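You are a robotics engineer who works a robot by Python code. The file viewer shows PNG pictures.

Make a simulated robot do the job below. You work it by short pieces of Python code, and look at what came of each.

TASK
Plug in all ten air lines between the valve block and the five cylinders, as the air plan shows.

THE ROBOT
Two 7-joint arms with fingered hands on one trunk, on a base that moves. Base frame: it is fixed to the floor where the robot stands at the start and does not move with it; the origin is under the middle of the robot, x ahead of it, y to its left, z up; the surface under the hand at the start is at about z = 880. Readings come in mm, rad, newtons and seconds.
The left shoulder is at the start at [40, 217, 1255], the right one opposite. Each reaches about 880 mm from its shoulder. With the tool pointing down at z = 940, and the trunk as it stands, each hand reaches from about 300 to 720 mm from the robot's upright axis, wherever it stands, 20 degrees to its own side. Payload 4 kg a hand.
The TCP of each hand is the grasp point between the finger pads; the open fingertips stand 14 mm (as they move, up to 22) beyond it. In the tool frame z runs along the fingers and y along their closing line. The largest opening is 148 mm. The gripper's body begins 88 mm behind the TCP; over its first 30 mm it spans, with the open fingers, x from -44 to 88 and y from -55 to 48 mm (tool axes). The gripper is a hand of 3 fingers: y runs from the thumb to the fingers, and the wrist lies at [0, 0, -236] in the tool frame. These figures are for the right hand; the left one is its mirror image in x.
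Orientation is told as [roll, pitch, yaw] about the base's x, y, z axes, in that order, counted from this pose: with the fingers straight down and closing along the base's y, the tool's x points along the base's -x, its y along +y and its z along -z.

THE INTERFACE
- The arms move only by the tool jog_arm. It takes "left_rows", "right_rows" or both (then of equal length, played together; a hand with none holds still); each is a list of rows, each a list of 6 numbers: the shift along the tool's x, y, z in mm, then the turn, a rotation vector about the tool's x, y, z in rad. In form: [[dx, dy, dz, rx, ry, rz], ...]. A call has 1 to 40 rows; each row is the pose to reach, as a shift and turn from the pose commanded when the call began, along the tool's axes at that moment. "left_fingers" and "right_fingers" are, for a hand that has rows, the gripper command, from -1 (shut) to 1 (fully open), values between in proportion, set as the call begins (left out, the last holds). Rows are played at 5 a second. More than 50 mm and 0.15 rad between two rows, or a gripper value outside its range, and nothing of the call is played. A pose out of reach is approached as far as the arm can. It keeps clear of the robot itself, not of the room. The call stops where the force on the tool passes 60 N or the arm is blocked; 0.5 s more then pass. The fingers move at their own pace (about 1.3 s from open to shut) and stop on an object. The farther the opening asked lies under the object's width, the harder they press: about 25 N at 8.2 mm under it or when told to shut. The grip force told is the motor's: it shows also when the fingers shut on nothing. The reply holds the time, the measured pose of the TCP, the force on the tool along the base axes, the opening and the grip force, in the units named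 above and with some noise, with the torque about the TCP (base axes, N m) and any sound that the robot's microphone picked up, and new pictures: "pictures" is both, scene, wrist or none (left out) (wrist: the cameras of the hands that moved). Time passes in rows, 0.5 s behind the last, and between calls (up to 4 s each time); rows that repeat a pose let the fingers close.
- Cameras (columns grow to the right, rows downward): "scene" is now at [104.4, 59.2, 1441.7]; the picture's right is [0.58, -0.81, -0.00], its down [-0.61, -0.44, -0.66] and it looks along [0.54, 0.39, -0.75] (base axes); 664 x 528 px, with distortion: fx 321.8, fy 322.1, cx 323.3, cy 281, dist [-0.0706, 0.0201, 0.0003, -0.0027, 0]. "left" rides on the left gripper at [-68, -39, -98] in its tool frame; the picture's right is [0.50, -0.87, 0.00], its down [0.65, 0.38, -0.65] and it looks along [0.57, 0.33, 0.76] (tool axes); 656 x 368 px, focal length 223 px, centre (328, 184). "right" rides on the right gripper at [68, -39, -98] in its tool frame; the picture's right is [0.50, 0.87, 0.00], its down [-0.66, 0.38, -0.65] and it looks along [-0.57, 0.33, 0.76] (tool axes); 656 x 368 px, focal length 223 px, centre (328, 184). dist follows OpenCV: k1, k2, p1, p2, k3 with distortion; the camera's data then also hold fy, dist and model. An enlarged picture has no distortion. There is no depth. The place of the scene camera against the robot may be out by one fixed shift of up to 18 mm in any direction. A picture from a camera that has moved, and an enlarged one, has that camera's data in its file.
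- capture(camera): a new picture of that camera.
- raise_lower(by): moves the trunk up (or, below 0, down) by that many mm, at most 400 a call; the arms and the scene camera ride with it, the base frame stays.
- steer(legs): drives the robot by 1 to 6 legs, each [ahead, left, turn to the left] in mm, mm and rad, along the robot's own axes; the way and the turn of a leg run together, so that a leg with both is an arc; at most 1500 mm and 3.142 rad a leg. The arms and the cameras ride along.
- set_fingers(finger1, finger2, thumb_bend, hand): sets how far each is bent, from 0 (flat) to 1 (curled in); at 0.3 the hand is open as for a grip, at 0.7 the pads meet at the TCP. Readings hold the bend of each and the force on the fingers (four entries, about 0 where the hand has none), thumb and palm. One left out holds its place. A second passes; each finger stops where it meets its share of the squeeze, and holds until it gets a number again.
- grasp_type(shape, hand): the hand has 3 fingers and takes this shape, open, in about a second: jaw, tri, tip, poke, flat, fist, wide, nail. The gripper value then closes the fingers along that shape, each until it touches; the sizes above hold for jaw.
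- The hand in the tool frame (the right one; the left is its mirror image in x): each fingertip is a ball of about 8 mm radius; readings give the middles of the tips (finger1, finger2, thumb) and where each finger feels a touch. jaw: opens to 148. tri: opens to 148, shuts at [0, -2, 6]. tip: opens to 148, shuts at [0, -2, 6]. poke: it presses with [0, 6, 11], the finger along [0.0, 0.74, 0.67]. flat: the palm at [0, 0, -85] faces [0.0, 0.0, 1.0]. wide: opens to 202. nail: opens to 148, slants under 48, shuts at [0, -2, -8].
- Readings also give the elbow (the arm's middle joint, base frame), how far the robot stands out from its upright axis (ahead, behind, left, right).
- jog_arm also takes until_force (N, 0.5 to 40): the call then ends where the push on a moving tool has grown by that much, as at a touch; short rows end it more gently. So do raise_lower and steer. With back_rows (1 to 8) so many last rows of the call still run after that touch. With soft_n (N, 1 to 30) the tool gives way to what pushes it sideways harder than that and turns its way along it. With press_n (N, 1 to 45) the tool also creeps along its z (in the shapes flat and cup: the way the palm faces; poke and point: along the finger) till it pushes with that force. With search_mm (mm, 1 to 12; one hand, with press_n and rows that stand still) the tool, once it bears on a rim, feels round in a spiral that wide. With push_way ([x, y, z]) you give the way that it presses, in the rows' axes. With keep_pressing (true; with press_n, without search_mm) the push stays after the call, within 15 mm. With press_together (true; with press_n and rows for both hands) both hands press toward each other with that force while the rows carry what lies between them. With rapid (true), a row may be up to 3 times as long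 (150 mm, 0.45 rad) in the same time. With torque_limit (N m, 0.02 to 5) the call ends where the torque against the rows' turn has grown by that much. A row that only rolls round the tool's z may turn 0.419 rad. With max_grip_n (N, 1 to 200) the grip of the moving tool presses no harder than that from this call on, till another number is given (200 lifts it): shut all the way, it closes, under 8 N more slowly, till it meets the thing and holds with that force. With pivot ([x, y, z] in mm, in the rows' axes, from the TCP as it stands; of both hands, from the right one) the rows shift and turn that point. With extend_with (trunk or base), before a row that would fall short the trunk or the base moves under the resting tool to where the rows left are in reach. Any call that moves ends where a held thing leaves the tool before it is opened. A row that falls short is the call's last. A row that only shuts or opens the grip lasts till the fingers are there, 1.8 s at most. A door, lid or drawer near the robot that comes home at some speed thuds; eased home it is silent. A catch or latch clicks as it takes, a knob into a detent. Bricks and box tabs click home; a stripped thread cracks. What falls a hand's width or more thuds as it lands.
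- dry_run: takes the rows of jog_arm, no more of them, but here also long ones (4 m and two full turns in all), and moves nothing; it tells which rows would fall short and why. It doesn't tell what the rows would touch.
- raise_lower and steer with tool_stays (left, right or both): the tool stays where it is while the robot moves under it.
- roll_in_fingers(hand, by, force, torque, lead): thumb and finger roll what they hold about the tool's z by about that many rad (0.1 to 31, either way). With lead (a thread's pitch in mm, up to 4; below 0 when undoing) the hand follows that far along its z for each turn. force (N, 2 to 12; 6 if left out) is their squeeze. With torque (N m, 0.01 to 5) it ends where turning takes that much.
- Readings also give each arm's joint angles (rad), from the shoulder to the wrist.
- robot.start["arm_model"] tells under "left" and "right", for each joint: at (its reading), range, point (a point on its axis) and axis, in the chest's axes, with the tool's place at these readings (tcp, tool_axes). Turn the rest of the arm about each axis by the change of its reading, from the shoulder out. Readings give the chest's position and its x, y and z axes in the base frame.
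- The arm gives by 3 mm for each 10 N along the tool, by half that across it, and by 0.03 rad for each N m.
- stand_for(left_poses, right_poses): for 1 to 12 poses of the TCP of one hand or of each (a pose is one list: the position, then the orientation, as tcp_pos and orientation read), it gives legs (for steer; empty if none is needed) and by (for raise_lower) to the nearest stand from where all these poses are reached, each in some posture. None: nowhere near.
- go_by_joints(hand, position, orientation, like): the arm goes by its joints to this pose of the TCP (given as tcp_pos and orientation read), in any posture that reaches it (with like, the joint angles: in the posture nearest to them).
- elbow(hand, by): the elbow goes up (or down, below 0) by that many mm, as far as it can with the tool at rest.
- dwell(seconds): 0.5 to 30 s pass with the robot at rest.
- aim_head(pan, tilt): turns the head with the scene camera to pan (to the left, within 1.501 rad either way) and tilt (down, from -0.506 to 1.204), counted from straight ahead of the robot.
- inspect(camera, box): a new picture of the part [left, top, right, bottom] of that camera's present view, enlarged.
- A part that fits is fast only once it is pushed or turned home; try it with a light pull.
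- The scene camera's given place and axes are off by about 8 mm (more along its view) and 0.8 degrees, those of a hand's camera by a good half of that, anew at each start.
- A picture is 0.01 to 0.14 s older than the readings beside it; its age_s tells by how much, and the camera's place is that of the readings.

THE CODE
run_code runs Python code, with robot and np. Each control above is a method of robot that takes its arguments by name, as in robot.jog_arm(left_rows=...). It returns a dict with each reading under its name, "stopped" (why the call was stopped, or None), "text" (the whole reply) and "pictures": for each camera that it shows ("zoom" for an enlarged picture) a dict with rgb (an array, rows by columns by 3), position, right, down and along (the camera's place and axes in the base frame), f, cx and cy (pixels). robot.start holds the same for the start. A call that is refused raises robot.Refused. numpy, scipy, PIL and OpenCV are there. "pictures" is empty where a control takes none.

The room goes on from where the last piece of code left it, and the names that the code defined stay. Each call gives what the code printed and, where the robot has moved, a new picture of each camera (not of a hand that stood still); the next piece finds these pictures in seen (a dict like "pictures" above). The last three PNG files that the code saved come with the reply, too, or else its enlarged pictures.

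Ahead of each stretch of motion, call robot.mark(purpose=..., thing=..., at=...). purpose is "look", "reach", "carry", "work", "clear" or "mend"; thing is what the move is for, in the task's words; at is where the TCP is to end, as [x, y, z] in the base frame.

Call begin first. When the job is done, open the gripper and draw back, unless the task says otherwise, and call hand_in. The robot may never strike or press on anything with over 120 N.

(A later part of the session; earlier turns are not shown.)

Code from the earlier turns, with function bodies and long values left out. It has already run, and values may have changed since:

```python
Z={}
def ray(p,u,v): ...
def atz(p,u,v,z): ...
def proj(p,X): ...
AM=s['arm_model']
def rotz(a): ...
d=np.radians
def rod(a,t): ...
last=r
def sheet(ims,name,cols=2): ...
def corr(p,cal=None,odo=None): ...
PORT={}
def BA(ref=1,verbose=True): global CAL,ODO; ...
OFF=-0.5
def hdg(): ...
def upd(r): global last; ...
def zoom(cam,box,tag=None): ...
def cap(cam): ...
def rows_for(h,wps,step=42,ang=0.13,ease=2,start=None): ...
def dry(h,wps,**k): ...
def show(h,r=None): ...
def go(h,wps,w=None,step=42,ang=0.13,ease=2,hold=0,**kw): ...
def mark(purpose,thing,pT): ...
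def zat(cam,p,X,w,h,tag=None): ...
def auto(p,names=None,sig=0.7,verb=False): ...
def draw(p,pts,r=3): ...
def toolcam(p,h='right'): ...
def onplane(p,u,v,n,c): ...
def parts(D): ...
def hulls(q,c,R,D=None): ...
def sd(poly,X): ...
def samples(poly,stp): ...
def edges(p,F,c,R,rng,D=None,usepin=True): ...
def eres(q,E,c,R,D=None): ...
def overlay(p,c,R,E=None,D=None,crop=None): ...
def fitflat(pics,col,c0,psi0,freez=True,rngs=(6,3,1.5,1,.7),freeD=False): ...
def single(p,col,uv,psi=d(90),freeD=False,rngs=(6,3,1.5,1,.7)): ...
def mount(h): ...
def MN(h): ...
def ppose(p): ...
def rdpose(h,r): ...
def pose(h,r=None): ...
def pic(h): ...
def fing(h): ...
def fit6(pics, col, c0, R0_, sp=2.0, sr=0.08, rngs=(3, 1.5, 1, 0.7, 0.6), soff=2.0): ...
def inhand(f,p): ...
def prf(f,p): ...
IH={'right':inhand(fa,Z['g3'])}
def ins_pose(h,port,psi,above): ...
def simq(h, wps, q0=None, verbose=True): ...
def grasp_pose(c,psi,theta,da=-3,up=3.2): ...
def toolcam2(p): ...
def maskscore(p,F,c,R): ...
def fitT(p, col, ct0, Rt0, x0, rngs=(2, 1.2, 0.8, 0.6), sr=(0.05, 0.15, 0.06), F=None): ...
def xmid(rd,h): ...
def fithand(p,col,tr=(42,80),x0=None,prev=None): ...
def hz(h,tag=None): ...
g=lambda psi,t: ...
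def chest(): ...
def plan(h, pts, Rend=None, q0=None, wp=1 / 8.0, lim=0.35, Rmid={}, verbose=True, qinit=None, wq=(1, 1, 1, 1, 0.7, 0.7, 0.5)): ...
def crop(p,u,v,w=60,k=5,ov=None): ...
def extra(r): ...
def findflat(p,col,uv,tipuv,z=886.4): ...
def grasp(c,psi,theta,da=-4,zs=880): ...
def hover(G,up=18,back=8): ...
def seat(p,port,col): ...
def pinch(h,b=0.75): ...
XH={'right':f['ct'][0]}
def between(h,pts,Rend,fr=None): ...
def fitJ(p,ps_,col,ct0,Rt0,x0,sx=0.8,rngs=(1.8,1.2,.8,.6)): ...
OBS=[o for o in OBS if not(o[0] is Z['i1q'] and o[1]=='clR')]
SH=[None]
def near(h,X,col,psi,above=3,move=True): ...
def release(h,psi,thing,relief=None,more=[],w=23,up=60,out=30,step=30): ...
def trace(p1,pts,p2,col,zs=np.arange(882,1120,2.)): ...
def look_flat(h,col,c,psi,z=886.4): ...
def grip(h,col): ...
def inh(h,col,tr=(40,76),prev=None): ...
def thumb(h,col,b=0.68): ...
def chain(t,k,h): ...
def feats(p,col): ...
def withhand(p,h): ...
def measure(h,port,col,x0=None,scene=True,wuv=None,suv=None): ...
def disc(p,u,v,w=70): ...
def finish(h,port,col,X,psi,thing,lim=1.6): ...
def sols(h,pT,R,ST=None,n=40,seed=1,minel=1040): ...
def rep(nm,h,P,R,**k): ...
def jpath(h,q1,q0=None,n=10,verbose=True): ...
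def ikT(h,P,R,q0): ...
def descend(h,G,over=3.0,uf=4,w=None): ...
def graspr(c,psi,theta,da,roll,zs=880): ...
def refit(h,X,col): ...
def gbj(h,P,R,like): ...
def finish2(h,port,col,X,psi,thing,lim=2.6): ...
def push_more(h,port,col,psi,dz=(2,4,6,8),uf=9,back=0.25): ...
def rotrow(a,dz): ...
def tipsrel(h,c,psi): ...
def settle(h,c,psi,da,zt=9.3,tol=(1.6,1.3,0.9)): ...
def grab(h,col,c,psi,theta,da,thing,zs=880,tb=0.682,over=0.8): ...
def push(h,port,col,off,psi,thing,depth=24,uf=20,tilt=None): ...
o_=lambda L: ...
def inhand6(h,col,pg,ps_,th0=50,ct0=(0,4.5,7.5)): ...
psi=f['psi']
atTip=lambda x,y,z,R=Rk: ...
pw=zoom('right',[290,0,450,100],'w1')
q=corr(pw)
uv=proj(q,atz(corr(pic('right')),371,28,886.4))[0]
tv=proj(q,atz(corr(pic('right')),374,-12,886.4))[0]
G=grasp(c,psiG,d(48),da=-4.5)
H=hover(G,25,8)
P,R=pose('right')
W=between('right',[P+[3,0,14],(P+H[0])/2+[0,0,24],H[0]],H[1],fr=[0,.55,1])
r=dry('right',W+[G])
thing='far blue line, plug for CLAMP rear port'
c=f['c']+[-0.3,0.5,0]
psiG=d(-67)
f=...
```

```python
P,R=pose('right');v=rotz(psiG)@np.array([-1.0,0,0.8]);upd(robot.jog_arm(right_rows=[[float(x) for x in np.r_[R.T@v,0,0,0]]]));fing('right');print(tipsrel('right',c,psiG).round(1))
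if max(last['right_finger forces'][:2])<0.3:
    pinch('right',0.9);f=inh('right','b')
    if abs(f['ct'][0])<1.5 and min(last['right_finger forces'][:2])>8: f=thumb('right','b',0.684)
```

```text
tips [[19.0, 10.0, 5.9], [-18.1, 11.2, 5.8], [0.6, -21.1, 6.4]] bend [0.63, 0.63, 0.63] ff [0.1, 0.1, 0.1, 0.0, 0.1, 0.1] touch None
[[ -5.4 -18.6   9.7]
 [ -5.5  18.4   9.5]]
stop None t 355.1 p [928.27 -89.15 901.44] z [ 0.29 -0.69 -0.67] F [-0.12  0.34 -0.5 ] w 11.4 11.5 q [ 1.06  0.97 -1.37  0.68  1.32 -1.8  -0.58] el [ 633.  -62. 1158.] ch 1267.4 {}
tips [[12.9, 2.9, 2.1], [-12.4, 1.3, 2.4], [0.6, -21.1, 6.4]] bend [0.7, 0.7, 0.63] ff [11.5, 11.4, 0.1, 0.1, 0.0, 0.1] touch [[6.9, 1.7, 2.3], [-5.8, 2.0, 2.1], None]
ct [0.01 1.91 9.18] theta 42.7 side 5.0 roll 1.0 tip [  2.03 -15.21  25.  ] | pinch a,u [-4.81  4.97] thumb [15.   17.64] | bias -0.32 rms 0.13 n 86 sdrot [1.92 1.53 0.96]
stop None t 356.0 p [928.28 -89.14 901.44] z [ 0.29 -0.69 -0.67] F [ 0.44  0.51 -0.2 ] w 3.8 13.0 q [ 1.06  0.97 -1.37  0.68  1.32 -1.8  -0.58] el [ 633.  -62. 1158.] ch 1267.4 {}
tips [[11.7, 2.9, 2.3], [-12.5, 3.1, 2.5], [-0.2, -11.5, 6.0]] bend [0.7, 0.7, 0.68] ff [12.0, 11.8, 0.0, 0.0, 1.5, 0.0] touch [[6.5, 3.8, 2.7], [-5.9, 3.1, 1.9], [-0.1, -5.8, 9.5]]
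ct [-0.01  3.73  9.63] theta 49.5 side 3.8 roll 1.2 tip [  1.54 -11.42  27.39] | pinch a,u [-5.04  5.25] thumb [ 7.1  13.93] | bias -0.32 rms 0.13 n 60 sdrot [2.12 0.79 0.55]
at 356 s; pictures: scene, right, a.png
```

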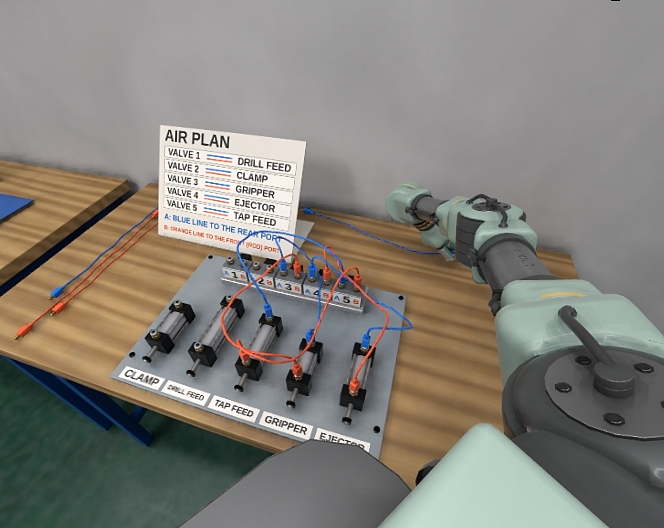

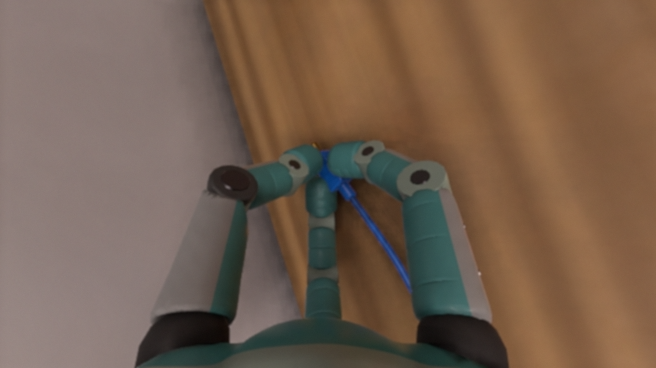

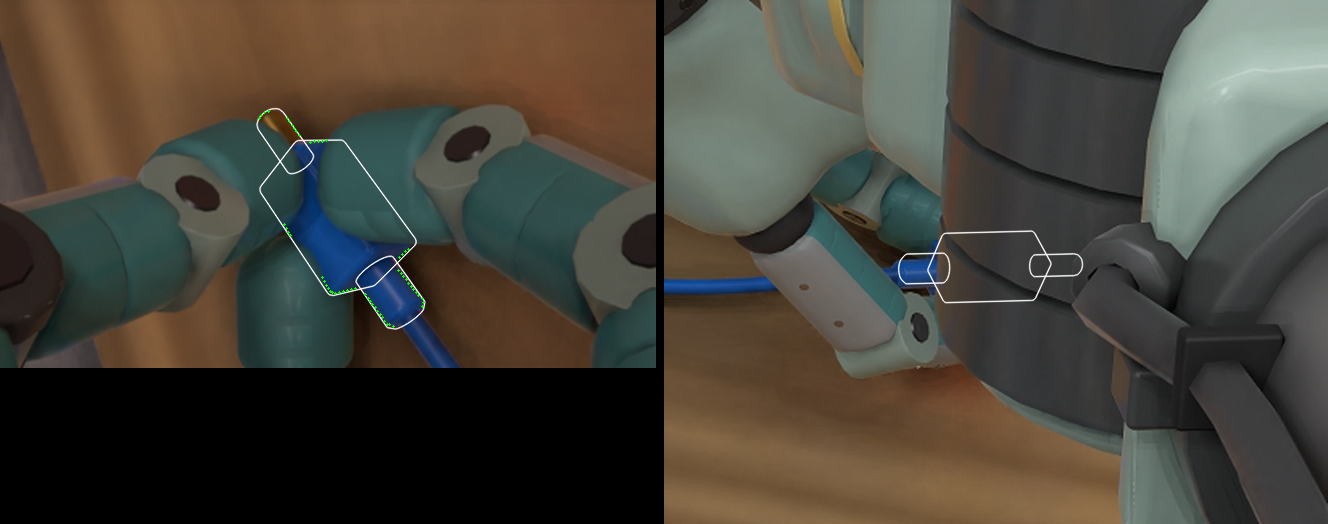

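```python
P,R=pose('right')
W=[(P+[-3,2,22],R),(np.array([910,-76,975.]),g(-68,40)),(np.array([865,-45,1105.]),g(-75,10)),(np.array([812,5,1250.]),g(-88,-30)),(np.array([768,60,1390.]),g(-98,-60)),(np.array([745,120,1475.]),g(-105,-75))]
W2=[(np.array([735,300,1495.]),g(-108,-75)),(np.array([712,480,1470.]),g(-110,-75)),(np.array([685,580,1410.]),g(-110,-72))]
for p_,R_ in W+W2: print(p_.round(),R_[:,2],'wr',(p_+R_@[0,0,-236]).round(),'exit',-(R_@IH['right'][1][:,0]))
r=dry('right',W+W2,step=46,ang=0.145);simq('right',W+W2)
```

```text
[925. -87. 923.] [ 0.29 -0.69 -0.67] wr [ 856.   75. 1081.] exit [-0.33  0.94  0.02]
[910. -76. 975.] [ 0.24 -0.6  -0.77] wr [ 853.   65. 1156.] exit [-0.31  0.94  0.17]
[ 865.  -45. 1105.] [ 0.04 -0.17 -0.98] wr [ 854.   -5. 1337.] exit [-0.14  0.76  0.64]
[ 812.    5. 1250.] [-0.02  0.5  -0.87] wr [ 816. -113. 1454.] exit [0.06 0.18 0.98]
[ 768.   60. 1390.] [ 0.12  0.86 -0.5 ] wr [ 740. -142. 1508.] exit [ 0.02 -0.34  0.94]
[ 745.  120. 1475.] [ 0.25  0.93 -0.26] wr [ 686. -100. 1536.] exit [-0.08 -0.56  0.82]
[ 735.  300. 1495.] [ 0.3   0.92 -0.26] wr [ 665.   83. 1556.] exit [-0.11 -0.56  0.82]
[ 712.  480. 1470.] [ 0.33  0.91 -0.26] wr [ 634.  266. 1531.] exit [-0.13 -0.55  0.82]
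[ 685.  580. 1410.] [ 0.33  0.89 -0.31] wr [ 608.  369. 1483.] exit [-0.12 -0.51  0.85]
30 every row is in reach
right fingertips at the last pose, as now bent (base frame): [[504.0, 737.0, 1412.0], [528.0, 736.0, 1412.0], [516.0, 736.0, 1397.0]]
True [ 1.08  0.99 -1.37  0.73  1.34 -1.86 -0.55] [ 635.  -66. 1165.]
True [ 1.11  1.06 -1.33  0.86  1.42 -1.97 -0.49] [ 639.  -87. 1182.]
True [ 1.17  1.14 -1.28  1.01  1.57 -2.12 -0.42] [ 641. -113. 1205.]
True [ 1.23  1.2  -1.23  1.08  1.73 -2.22 -0.37] [ 641. -131. 1224.]
True [ 1.3   1.25 -1.19  1.12  1.88 -2.31 -0.31] [ 639. -144. 1240.]
True [ 1.38  1.28 -1.17  1.13  2.03 -2.39 -0.25] [ 638. -155. 1253.]
True [ 1.46  1.3  -1.15  1.12  2.18 -2.47 -0.19] [ 636. -163. 1265.]
True [ 1.53  1.33 -1.14  1.13  2.31 -2.52 -0.11] [ 633. -173. 1274.]
True [ 1.59  1.36 -1.13  1.14  2.42 -2.53 -0.05] [ 629. -183. 1281.]
True [ 1.64  1.38 -1.12  1.15  2.5  -2.53  0.01] [ 625. -192. 1286.]
True [ 1.68  1.41 -1.1   1.16  2.57 -2.51  0.05] [ 622. -202. 1290.]
True [ 1.71  1.43 -1.07  1.18  2.63 -2.46  0.1 ] [ 618. -211. 1292.]
True [ 1.74  1.45 -1.04  1.2   2.67 -2.4   0.13] [ 614. -219. 1293.]
True [ 1.75  1.48 -1.    1.26  2.66 -2.3   0.15] [ 608. -230. 1293.]
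True [ 1.77  1.51 -0.97  1.32  2.65 -2.18  0.17] [ 604. -238. 1293.]
True [ 1.79  1.52 -0.94  1.38  2.62 -2.05  0.19] [ 600. -245. 1293.]
True [ 1.8   1.54 -0.91  1.44  2.57 -1.9   0.21] [ 598. -249. 1293.]
True [ 1.83  1.53 -0.89  1.5   2.5  -1.77  0.25] [ 599. -247. 1295.]
True [ 1.86  1.49 -0.86  1.56  2.4  -1.67  0.32] [ 604. -238. 1300.]
True [ 1.85  1.47 -0.85  1.64  2.26 -1.5   0.38] [ 607. -230. 1302.]
True [ 1.86  1.38 -0.86  1.65  2.15 -1.47  0.46] [ 619. -203. 1311.]
True [ 1.86  1.29 -0.88  1.65  2.05 -1.45  0.52] [ 629. -172. 1320.]
True [ 1.86  1.2  -0.9   1.63  1.95 -1.42  0.57] [ 636. -141. 1329.]
True [ 1.86  1.11 -0.93  1.59  1.86 -1.4   0.62] [ 640. -108. 1336.]
True [ 1.85  1.02 -0.95  1.55  1.77 -1.37  0.65] [ 642.  -76. 1342.]
True [ 1.84  0.94 -0.97  1.51  1.69 -1.34  0.67] [ 641.  -44. 1347.]
True [ 1.83  0.85 -0.99  1.45  1.6  -1.31  0.69] [ 637.  -12. 1349.]
True [ 1.81  0.76 -1.01  1.39  1.52 -1.27  0.71] [ 630.   20. 1351.]
True [ 1.8   0.67 -1.03  1.32  1.45 -1.23  0.71] [ 621.   52. 1351.]
True [ 1.79  0.59 -1.05  1.23  1.4  -1.2   0.7 ] [ 609.   82. 1350.]
True [ 1.76  0.51 -1.07  1.16  1.35 -1.16  0.7 ] [ 598.  108. 1345.]
True [ 1.75  0.47 -1.08  1.12  1.31 -1.13  0.7 ] [ 590.  124. 1340.]
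True [ 1.74  0.44 -1.09  1.1   1.3  -1.11  0.7 ] [ 586.  132. 1338.]
at 356 s; pictures: scene
```

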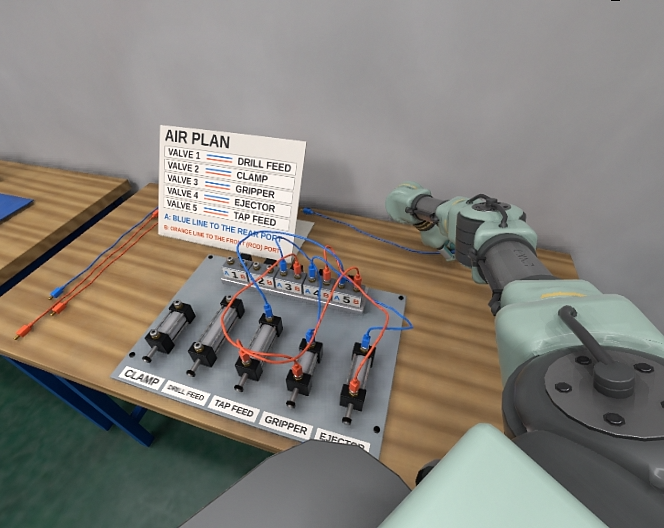

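```python
W=[(P+[-3,2,22],R),(np.array([910,-76,975.]),g(-68,40)),(np.array([870,-50,1105.]),g(-75,10)),(np.array([825,-10,1250.]),g(-88,-28)),(np.array([785,35,1385.]),g(-98,-54)),(np.array([762,85,1480.]),g(-105,-66))]
r=dry('right',W,step=38)
if 'every row' in r['text']:
    mark('carry','far blue line over to the CLAMP',W[-1][0]);go('right',W,step=38,ang=0.13,ease=3);fing('right')
    f=inh('right','b');sheet([zoom('scene',[270,0,600,300],'t')],'b.png')
```

```text
21 every row is in reach
right fingertips at the last pose, as now bent (base frame): [[701.0, 276.0, 1481.0], [725.0, 277.0, 1481.0], [713.0, 274.0, 1467.0]]
stop None t 360.9 p [ 757.5    85.21 1479.42] z [ 0.23  0.88 -0.41] F [ 0.71  0.74 -0.8 ] w 3.2 12.7 q [ 1.95  1.39 -0.8   1.46  2.4  -1.93  0.5 ] el [ 614. -206. 1326.] ch 1271.5 {}
tips [[11.7, 2.9, 2.3], [-12.5, 3.1, 2.5], [0.5, -9.7, 5.2]] bend [0.7, 0.7, 0.68] ff [11.7, 11.8, 0.0, 0.0, 1.3, 0.1] touch [[7.2, 3.0, 3.3], [-7.0, 3.8, 2.4], [0.2, -5.7, 9.5]]
ct [-0.    4.51 10.2 ] theta 52.3 side 2.7 roll -2.7 tip [ 1.08 -9.79 28.7 ] | pinch a,u [-5.26  5.97] thumb [ 4.75 14.27] | bias -0.29 rms 0.09 n 51 sdrot [3.03 0.71 0.51]
at 367 s; pictures: scene, right, a.png, b.png
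```

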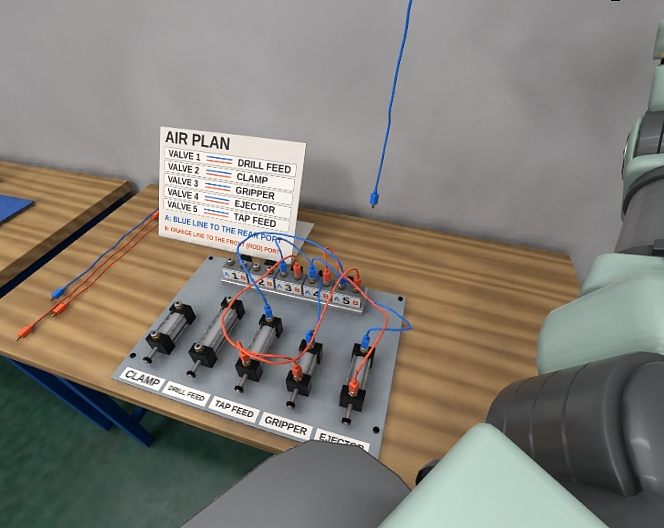

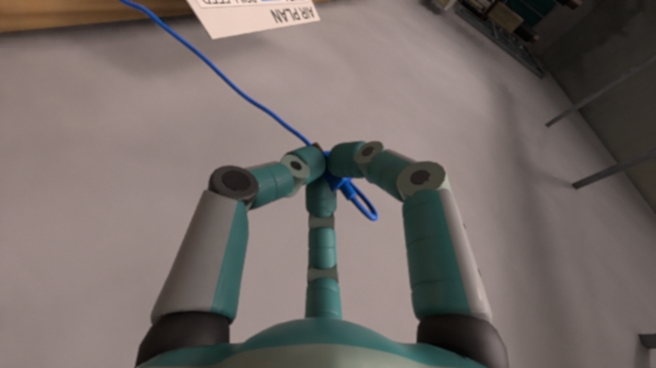

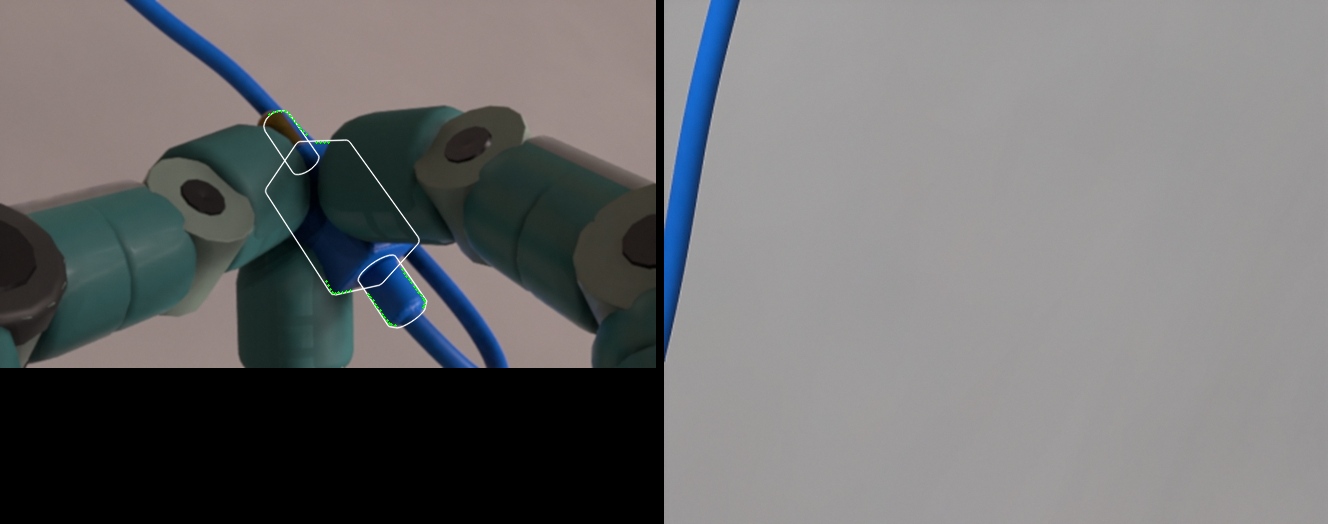

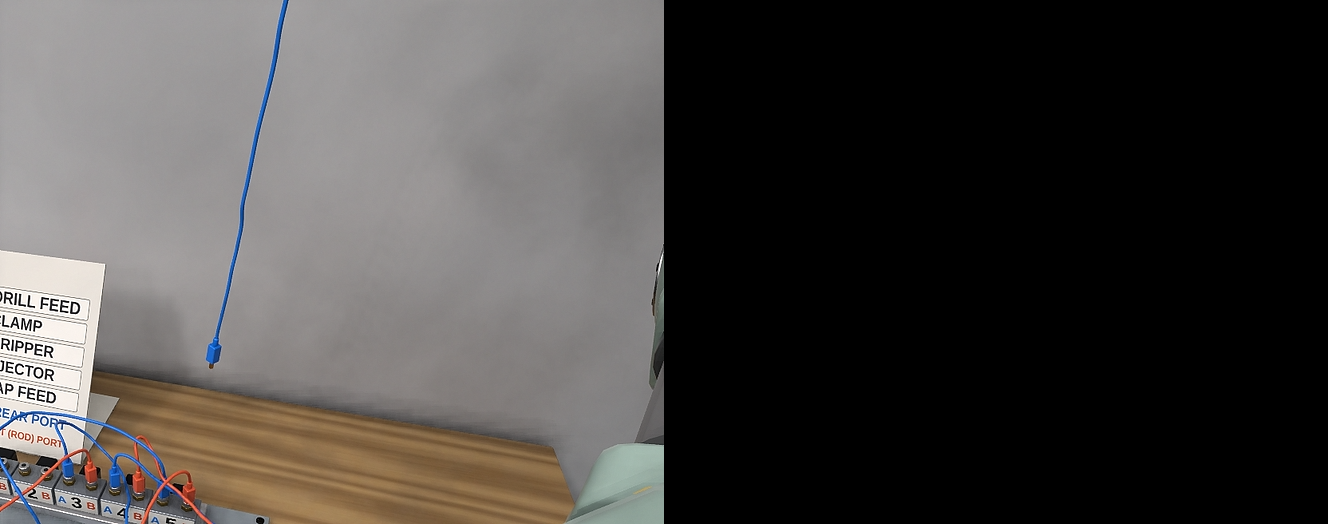

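```python
o,dd=ray(corr(Z['t']),211,369);P,R=pose('right')
for x in(745,760,775): print(o+dd*(x-o[0])/dd[0])
Xt=o+dd*(765-o[0])/dd[0];print('hang offset',Xt-P)
if Xt[2]>1055:
    W2=[(np.array([760,280,1485.]),g(-107,-66)),(np.array([730,470,1462.]),g(-109,-68)),(np.array([695,585,1395.]),g(-110,-68))]
    r=dry('right',W2,step=36)
    if 'every row' in r['text']:
        mark('carry','far blue line over to the CLAMP',W2[-1][0]);go('right',W2,step=36,ease=4);fing('right')
        pz=zoom('scene',[130,130,330,330],'t');sheet([pz,hz('right','gh')],'a.png')
```

```text
[ 745.    140.03 1108.29]
[ 760.    141.74 1098.7 ]
[ 775.    143.45 1089.11]
hang offset [   7.5    57.1  -383.92]
17 every row is in reach
right fingertips at the last pose, as now bent (base frame): [[518.0, 746.0, 1396.0], [542.0, 745.0, 1396.0], [529.0, 743.0, 1383.0]]
stop None t 375.0 p [ 699.5   584.29 1395.16] z [ 0.32  0.87 -0.37] F [-0.12 -0.07  0.2 ] w 3.1 11.3 q [ 1.73  0.41 -1.02  1.    1.35 -1.18  0.6 ] el [ 577.  141. 1338.] ch 1266.4 {}
tips [[11.7, 2.9, 2.3], [-12.5, 3.1, 2.5], [0.5, -9.7, 5.2]] bend [0.7, 0.7, 0.68] ff [11.4, 11.4, 0.0, 0.1, 1.1, 0.0] touch [[6.6, 2.7, 3.5], [-7.5, 2.9, 2.1], [0.3, -3.9, 9.7]]
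at 377 s; pictures: scene, right, a.png
```

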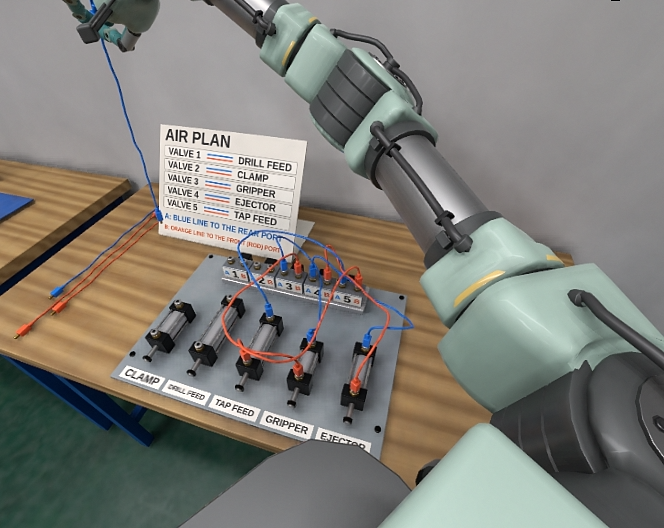

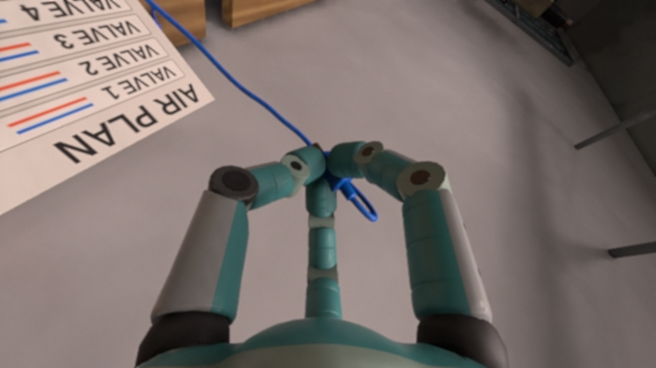

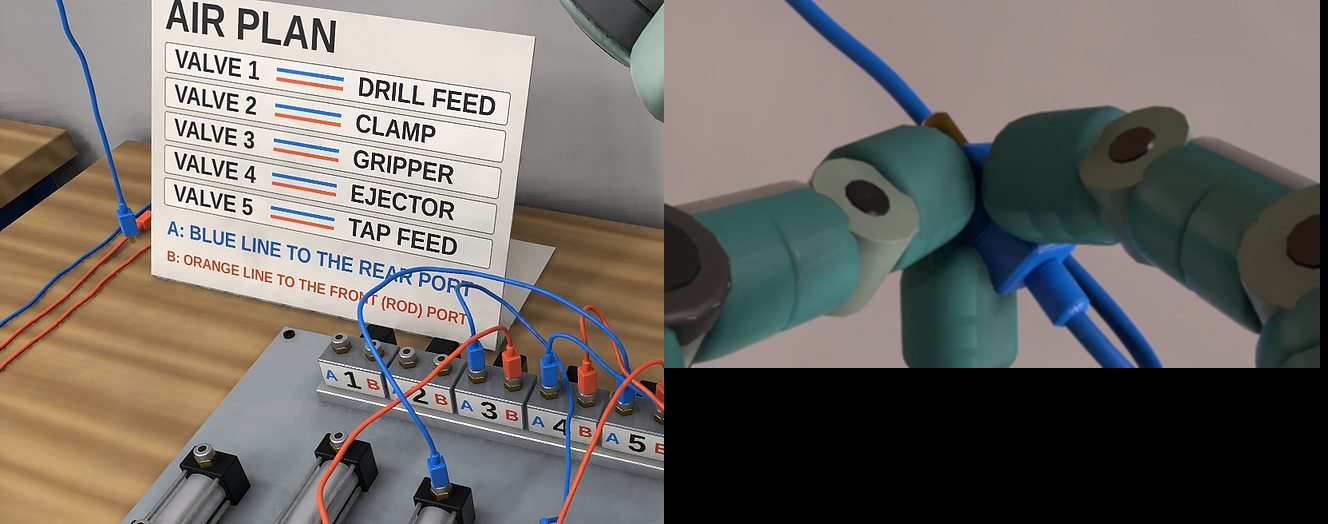

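```python
P,R=pose('right');print('hanging plug',atz(corr(Z['t']),128,222,P[2]-361))
psiI=d(-58);E=ins_pose('right','clR',psiI,18)
W=[(np.array([700,590,1330.]),g(-109,-66)),(np.array([698,588,1268.]),g(-106,-62)),(np.array([660,552,1190.]),g(-92,-54)),(np.array([590,510,1090.]),g(-70,-43)),(E[0]+[8,2,35],E[1]),E]
for p_,R_ in W: print(p_.round(),R_[:,2],'wr',(p_+R_@[0,0,-236]).round(),'cam',(p_+R_@[68,-39,-98]).round())
r=dry('right',W+[ins_pose('right','clR',psiI,-20)],step=30);print(simq('right',W,verbose=False))
if 'every row' in r['text']:
    mark('carry','far blue line to CLAMP rear port',E[0]);go('right',W,step=30,ang=0.11);fing('right');print(pose('right')[0]-E[0])
    X=measure('right','clR','b')
```

```text
hanging plug [ 687.97  643.51 1034.16]
[ 700.  590. 1330.] [ 0.3   0.86 -0.41] wr [ 630.  386. 1426.] cam [ 601.  512. 1334.]
[ 698.  588. 1268.] [ 0.24  0.85 -0.47] wr [ 641.  388. 1379.] cam [ 604.  506. 1280.]
[ 660.  552. 1190.] [ 0.03  0.81 -0.59] wr [ 653.  361. 1329.] cam [ 588.  452. 1216.]
[ 590.  510. 1090.] [-0.23  0.64 -0.73] wr [ 645.  359. 1263.] cam [ 559.  397. 1135.]
[ 544.  490. 1026.] [-0.27  0.55 -0.79] wr [ 607.  360. 1212.] cam [ 527.  376. 1076.]
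[536. 488. 991.] [-0.27  0.55 -0.79] wr [ 599.  358. 1177.] cam [ 519.  374. 1041.]
19 every row is in reach
right fingertips at the last pose, as now bent (base frame): [[385.0, 602.0, 951.0], [402.0, 619.0, 952.0], [400.0, 604.0, 942.0]]
[ 1.16  0.57 -1.12  1.4   1.79 -1.29 -0.11]
stop None t 385.0 p [536.55 487.94 991.19] z [-0.26  0.55 -0.79] F [0.66 0.14 0.2 ] w 2.7 11.6 q [ 1.18  0.59 -1.15  1.43  1.79 -1.27 -0.1 ] el [ 605.   76. 1156.] ch 1264.2 {}
tips [[11.7, 2.9, 2.3], [-12.5, 3.1, 2.5], [-0.4, -9.8, 4.6]] bend [0.7, 0.7, 0.68] ff [11.3, 11.3, 0.0, 0.0, 0.7, 0.1] touch [[5.6, 3.0, 2.2], [-7.2, 2.9, 2.1], [-0.1, -5.0, 10.5]]
[0.47 0.02 0.53]
ct [-0.01  4.54  9.86] theta 53.6 side 1.8 roll -4.1 tip [ 0.71 -9.35 28.68] | pinch a,u [-5.1   5.67] thumb [ 4.27 14.66] | bias -0.33 rms 0.09 n 42 sdrot [3.04 0.86 0.51]
wrist hole [ 1.89 -0.92  0.  ] scene hole [-0.18  0.01  0.  ] tri [ 2.26  3.04 -3.34] [0.3, 0.3]
joint ct [-1.51  5.33 11.95] tip [ 0.01 -9.71 29.81] n 59 12 rms 0.12
port [ 2.39  3.17 -3.15] tip-port [-1.23 -1.9  20.9 ] axis [ 0.01 -0.04 -1.  ]
at 385 s; pictures: scene, right, a.png
```

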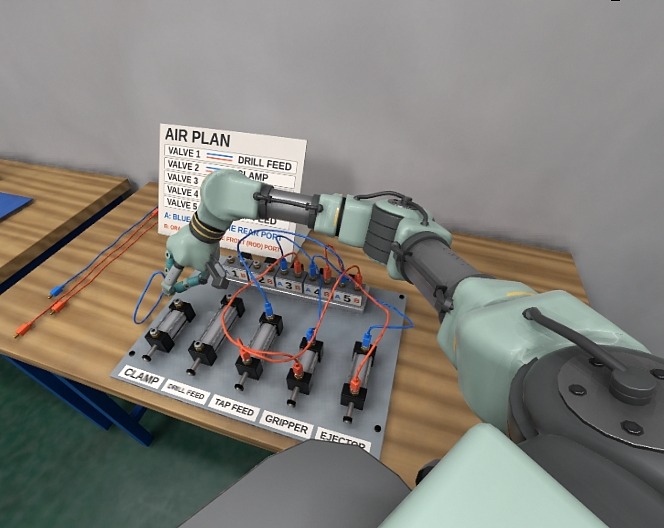

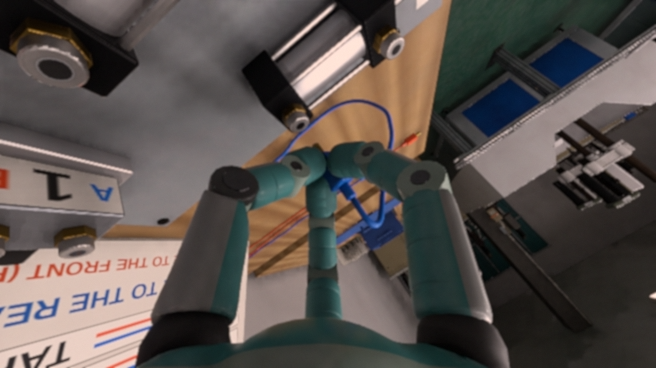

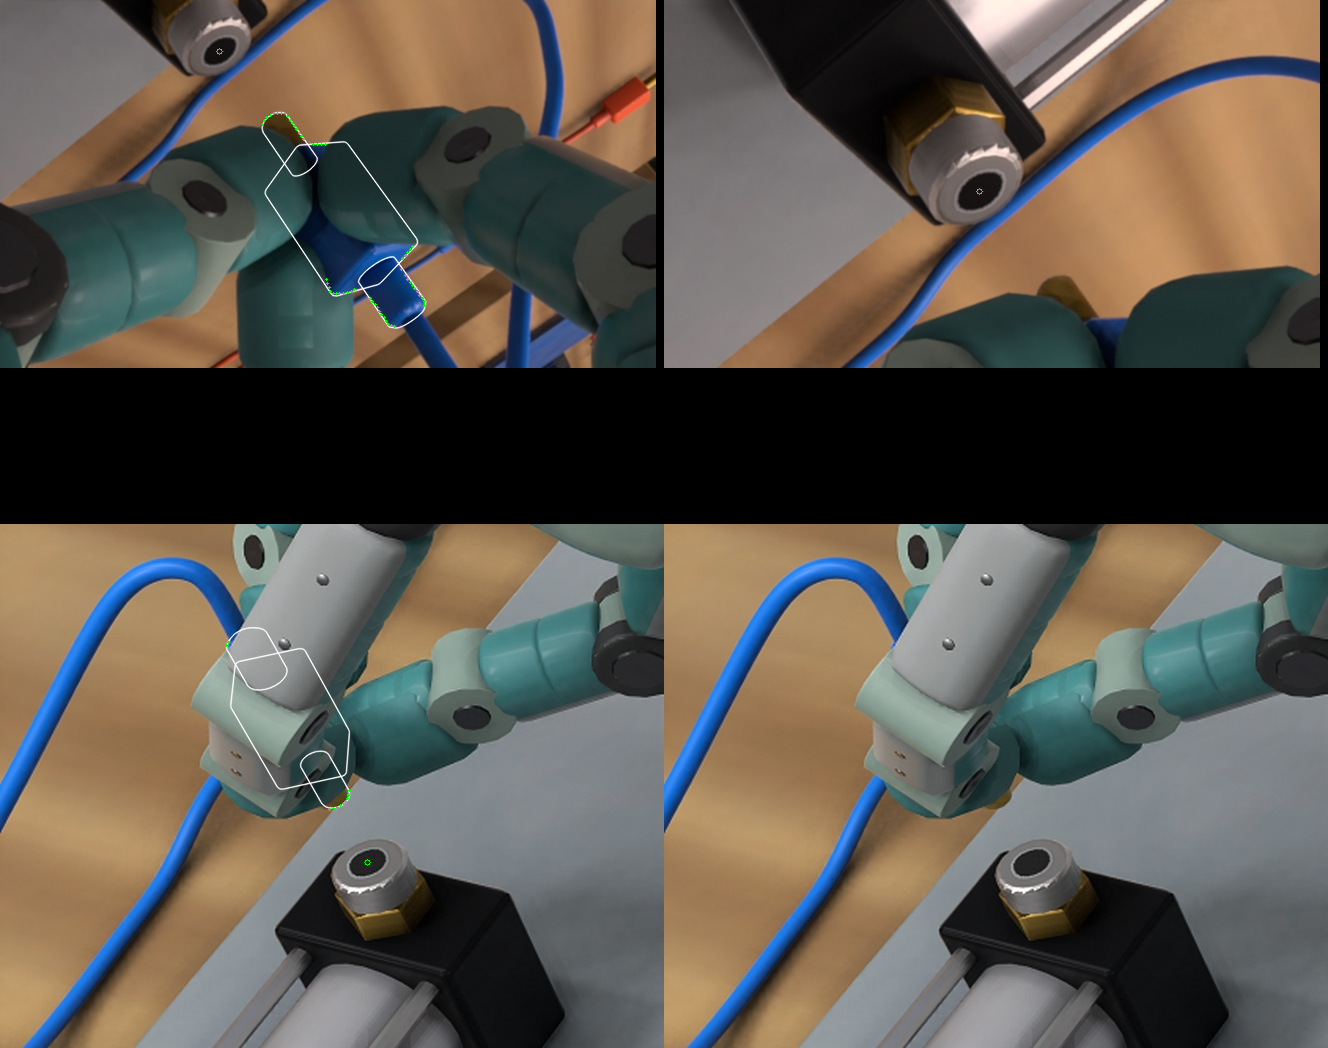

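```python
def remeasure(h,port,col,ct0,Rt0,x0,dzs=(1.5,0,-1.5,-3)):
    p=Z['mh'];pw=Z['mw'];ps0=Z['ms'];ow=[o for o in OBS if o[0] is pw][-1];os_=OBS[-1];out=[]
    for dz in dzs:
        X=atz(corr(pw),ow[2]-OFF,ow[3]-OFF,PORT[port][2]+dz);ps_=dict(ps0)
        sh=np.array(os_[2:4])-(proj(corr(ps_),X)[0]+OFF);ps_['cx']+=sh[0];ps_['cy']+=sh[1]
        f=fitJ(p,ps_,col,ct0,Rt0,x0,sx=3,rngs=(3,2.2,1.5,1,.7));tip=f['c']+23.4*f['R'][:,0]
        print('dz',dz,'port',X-PORT[port],'tip-port',tip-X,'axis',f['R'][:,0]);out.append((X,f,(ps_['cx']-os_[0]['cx'],ps_['cy']-os_[0]['cy']),ps_['f']))
    return out
out=remeasure('right','clR','b',np.array([-0.3,4.6,10.2]),IH['right'][1],0.0)
```

```text
joint ct [-0.96  4.9  11.06] tip [ 0.31 -9.9  29.14] n 60 3 rms 0.06
dz 1.5 port [ 1.66 -2.86  1.5 ] tip-port [-0.5   3.5  16.65] axis [ 0.01 -0.03 -1.  ]
joint ct [-0.6   4.66 10.52] tip [  0.52 -10.01  28.71] n 59 6 rms 0.06
dz 0 port [ 1.89 -0.92  0.  ] tip-port [-0.76  1.13 18.42] axis [ 0.01 -0.02 -1.  ]
joint ct [-0.97  4.93 11.08] tip [ 0.38 -9.97 29.07] n 60 11 rms 0.06
dz -1.5 port [ 2.13  1.03 -1.5 ] tip-port [-0.99 -0.52 19.66] axis [ 0.01 -0.03 -1.  ]
joint ct [-1.57  5.35 12.02] tip [-0.02 -9.73 29.84] n 60 12 rms 0.08
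dz -3 port [ 2.36  2.97 -3.  ] tip-port [-1.17 -1.68 20.72] axis [ 0.01 -0.05 -1.  ]
at 385 s; pictures: none, as the robot has not moved
```

```python
X=out[1][0]*0.6+out[2][0]*0.4;f=out[1][1];IH['right']=(out[1][1]['ct']*0.8+out[2][1]['ct']*0.2,f['Rt']);XH['right']=IH['right'][0][0];SH[0]=np.zeros(2)
mark('carry','far blue line to CLAMP rear port',ins_pose('right',X,psiI,3)[0])
off,f=near('right',X,'b',psiI)
```

```text
stop None t 386.1 p [536.52 487.82 973.51] z [-0.28  0.56 -0.78] F [-0.32 -0.85  0.3 ] w 2.7 11.6 q [ 1.13  0.59 -1.13  1.4   1.79 -1.23 -0.18] el [ 597.   72. 1139.] ch 1264.2 {}
tips [[11.7, 2.9, 2.3], [-12.5, 3.1, 2.5], [-0.4, -9.8, 4.6]] bend [0.7, 0.7, 0.68] ff [11.4, 11.3, 0.0, 0.0, 0.7, 0.0] touch [[6.6, 2.9, 3.8], [-6.5, 3.3, 1.2], [-0.5, -4.2, 10.0]]
tip-port [-1.28  0.35  1.5 ] axis [ 0.   -0.02 -1.  ] n 59 shift in hand [-0.01  0.02 -0.03]
at 386 s; pictures: scene, right, a.png
```

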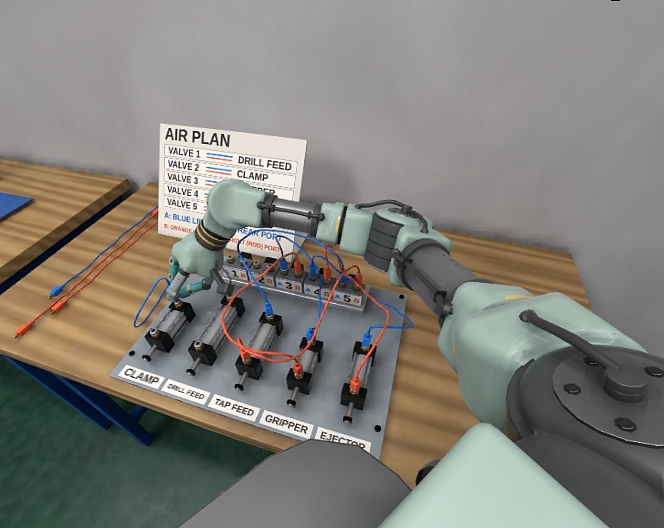

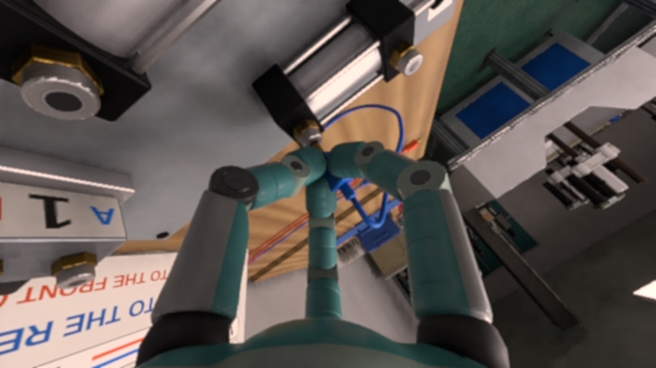

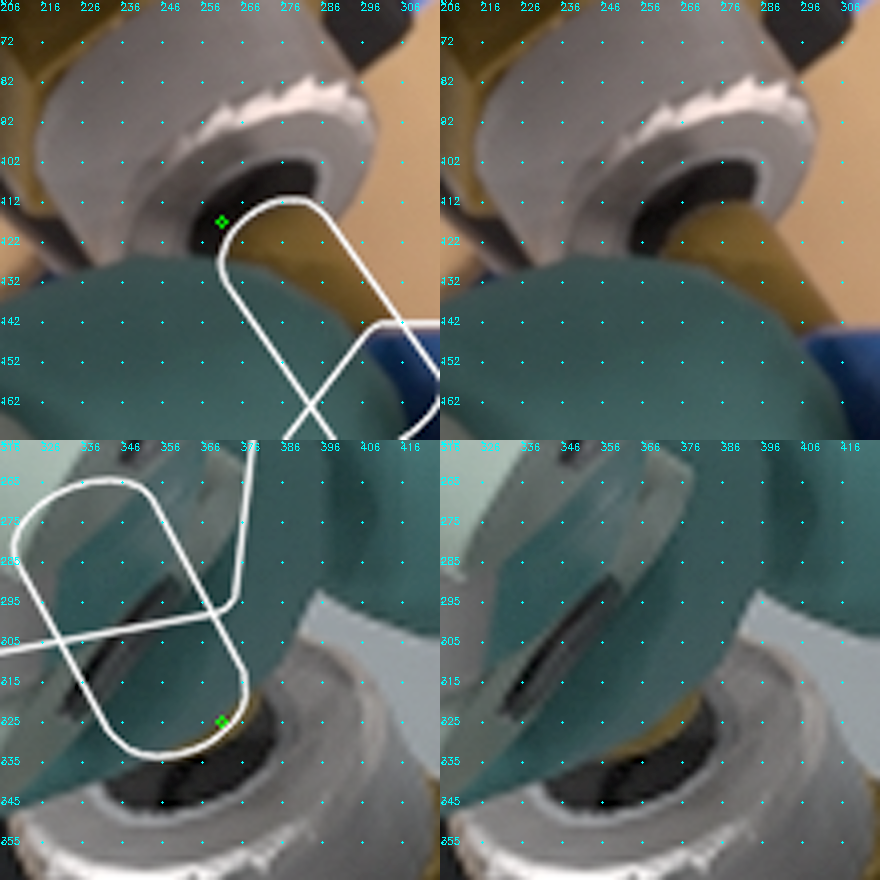

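```python
r=push('right','clR','b',np.array([-0.1,-0.2,1.6]),psiI,'far blue line into CLAMP rear port')
```

```text
stop None t 388.8 p [536.26 487.08 957.71] z [-0.22  0.44 -0.87] F [-0.46 -2.15 14.3 ] w 5.8 15.2 q [ 1.2   0.52 -1.22  1.31  1.8  -1.37 -0.09] el [ 593.  105. 1155.] ch 1264.9 {'heard': 'snap'}
tips [[12.2, 5.5, 2.2], [-11.8, 3.3, 2.1], [0.5, -12.0, 6.1]] bend [0.7, 0.7, 0.67] ff [15.5, 14.2, 0.1, 0.1, 0.0, 0.0] touch [[7.2, 4.8, 1.9], [-5.8, 3.7, 2.0], None]
tilt 10 went [ -0.26  -0.74 -15.8 ] heard snap
clR gap -9.0 xy [ 0. -0.] n 3
at 389 s; pictures: scene, right, a.png
```

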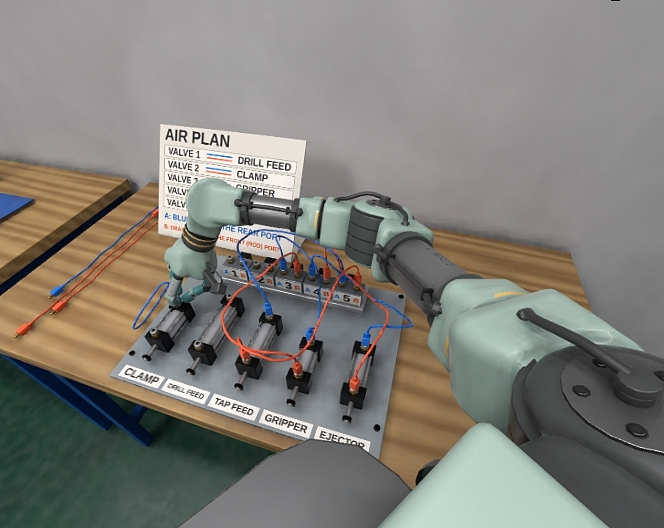

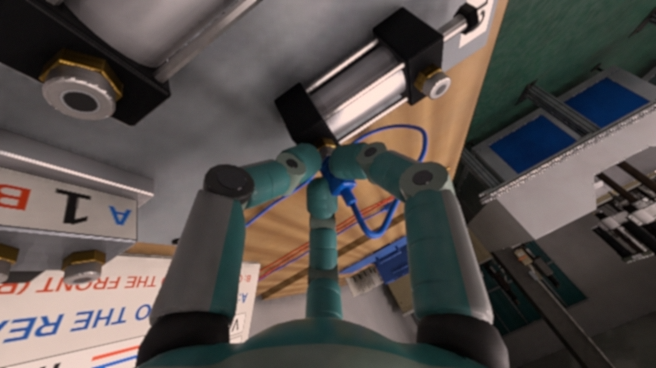

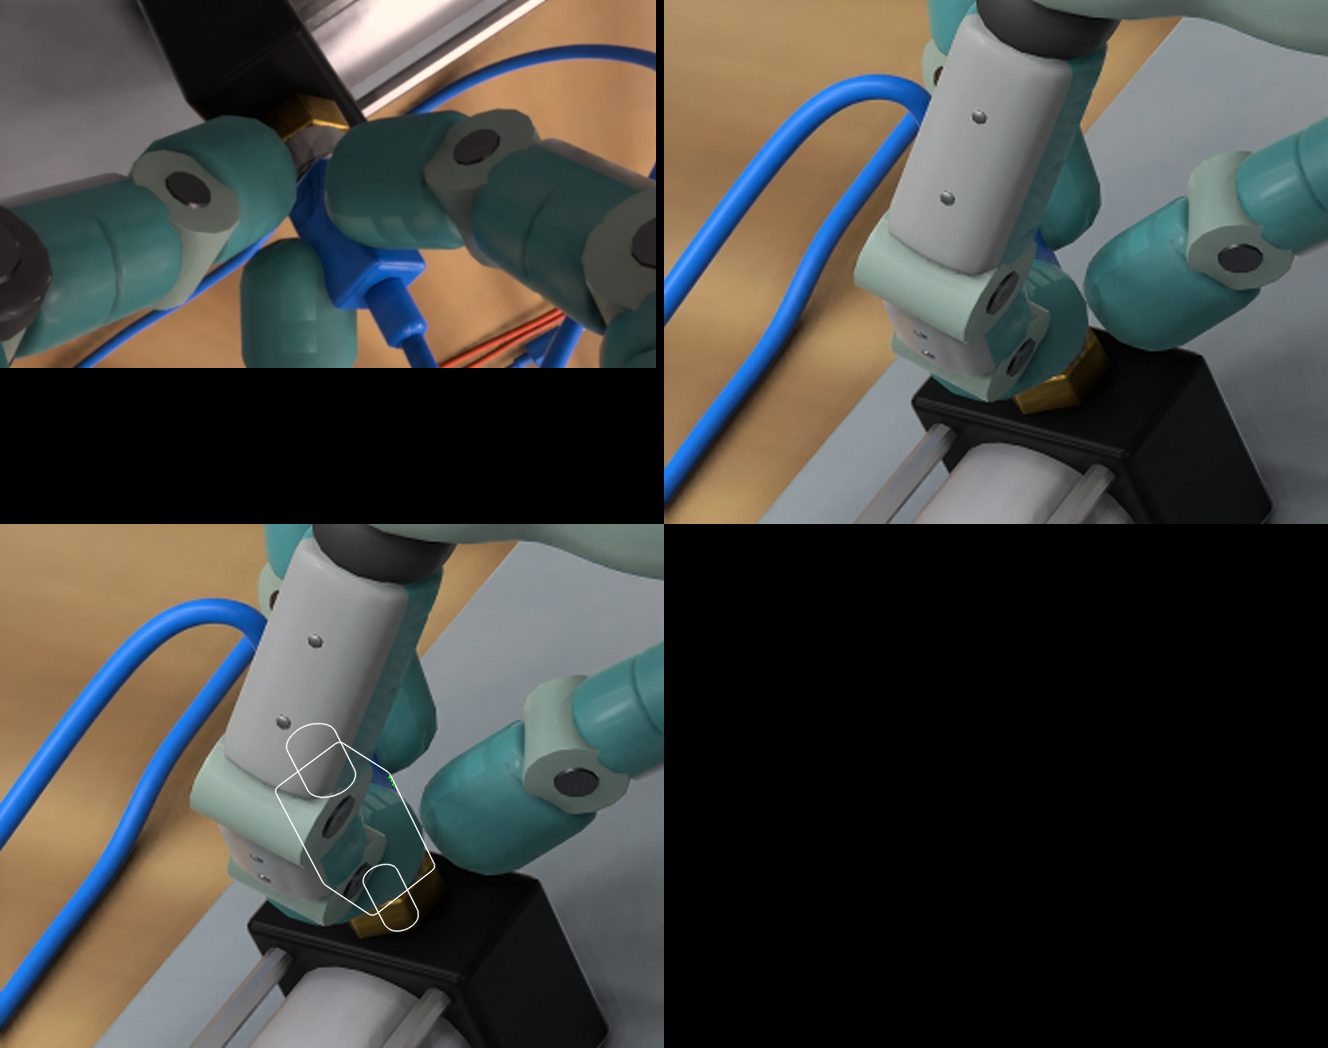

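```python
r=release('right',d(-75),'far blue line at CLAMP rear port',up=130,out=50,w=25,step=36);fing('right')
im=seat(zat('scene',cap('scene'),PORT['clR']+[0,0,15],50,40),'clR','b')
sheet([im,zoom('scene',[60,215,260,375],'s1')],'a.png')
print(AM['left']);print(last['left_joint angles'],last['stands out'])
q=corr(cap('left'));print([atz(q,u,v,0).round() for u,v in[(25,322),(100,358),(375,290),(560,305)]])
```

```text
stop None t 390.9 p [ 550.46  440.18 1085.93] z [-0.22  0.43 -0.88] F [ 0.65 -0.27 -0.3 ] w 25.1 0.0 q [ 1.42  0.68 -1.22  1.52  2.05 -1.59  0.12] el [ 622.   62. 1231.] ch 1264.5 {}
heard None
tips [[17.1, 10.3, 5.3], [-17.0, 10.1, 6.5], [-0.4, -20.2, 6.7]] bend [0.64, 0.64, 0.63] ff [0.0, 0.0, 0.0, 0.1, 0.1, 0.0] touch None
clR gap -0.5 xy [0.12 0.01] n 100
{'at': [-0.08343, 2.0663, 0.2885, 2.09457, -1.60745, 1.78338, -1.53135], 'range': [[-1.15192, 2.96706], [-0.40143, 2.56563], [-2.56563, 2.56563], [0.03491, 2.51327], [-2.86234, 2.86234], [-2.86234, 2.86234], [-3.00197, 3.00197]], 'point': [[35.6, 144.2, 1.2], [35.6, 214.3, 1.3], [39.7, 310.6, 53.4], [78.8, 531.2, 180.2], [167.8, 502.6, 187.3], [323.8, 397.4, 170.6], [324.2, 397.5, 115.6]], 'axis': [[0.0, -1.0, -0.0018], [0.9968, 0.0001, -0.0799], [-0.038, -0.8789, -0.4755], [0.2162, 0.4573, -0.8626], [-0.8258, 0.557, 0.0883], [0.0308, 0.864, 0.5026], [-0.0062, -0.0026, 1.0]], 'slides': [False, False, False, False, False, False, False], 'tcp': [325.3, 398.0, -65.1], 'tool_axes': [[-1.0, -0.0003, -0.0062], [-0.0003, 1.0, 0.0026], [0.0062, 0.0026, -1.0]]}
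[-0.096, 2.046, 0.286, 2.11, -1.628, 1.772, -1.513] [658.0, 276.0, 619.0, 500.0]
[array([-5670.,  3340.,     0.]), array([-7940.,  2691.,     0.]), array([-2377., -1188.,     0.]), array([-1702., -3868.,     0.])]
at 391 s; pictures: scene, right, a.png
```

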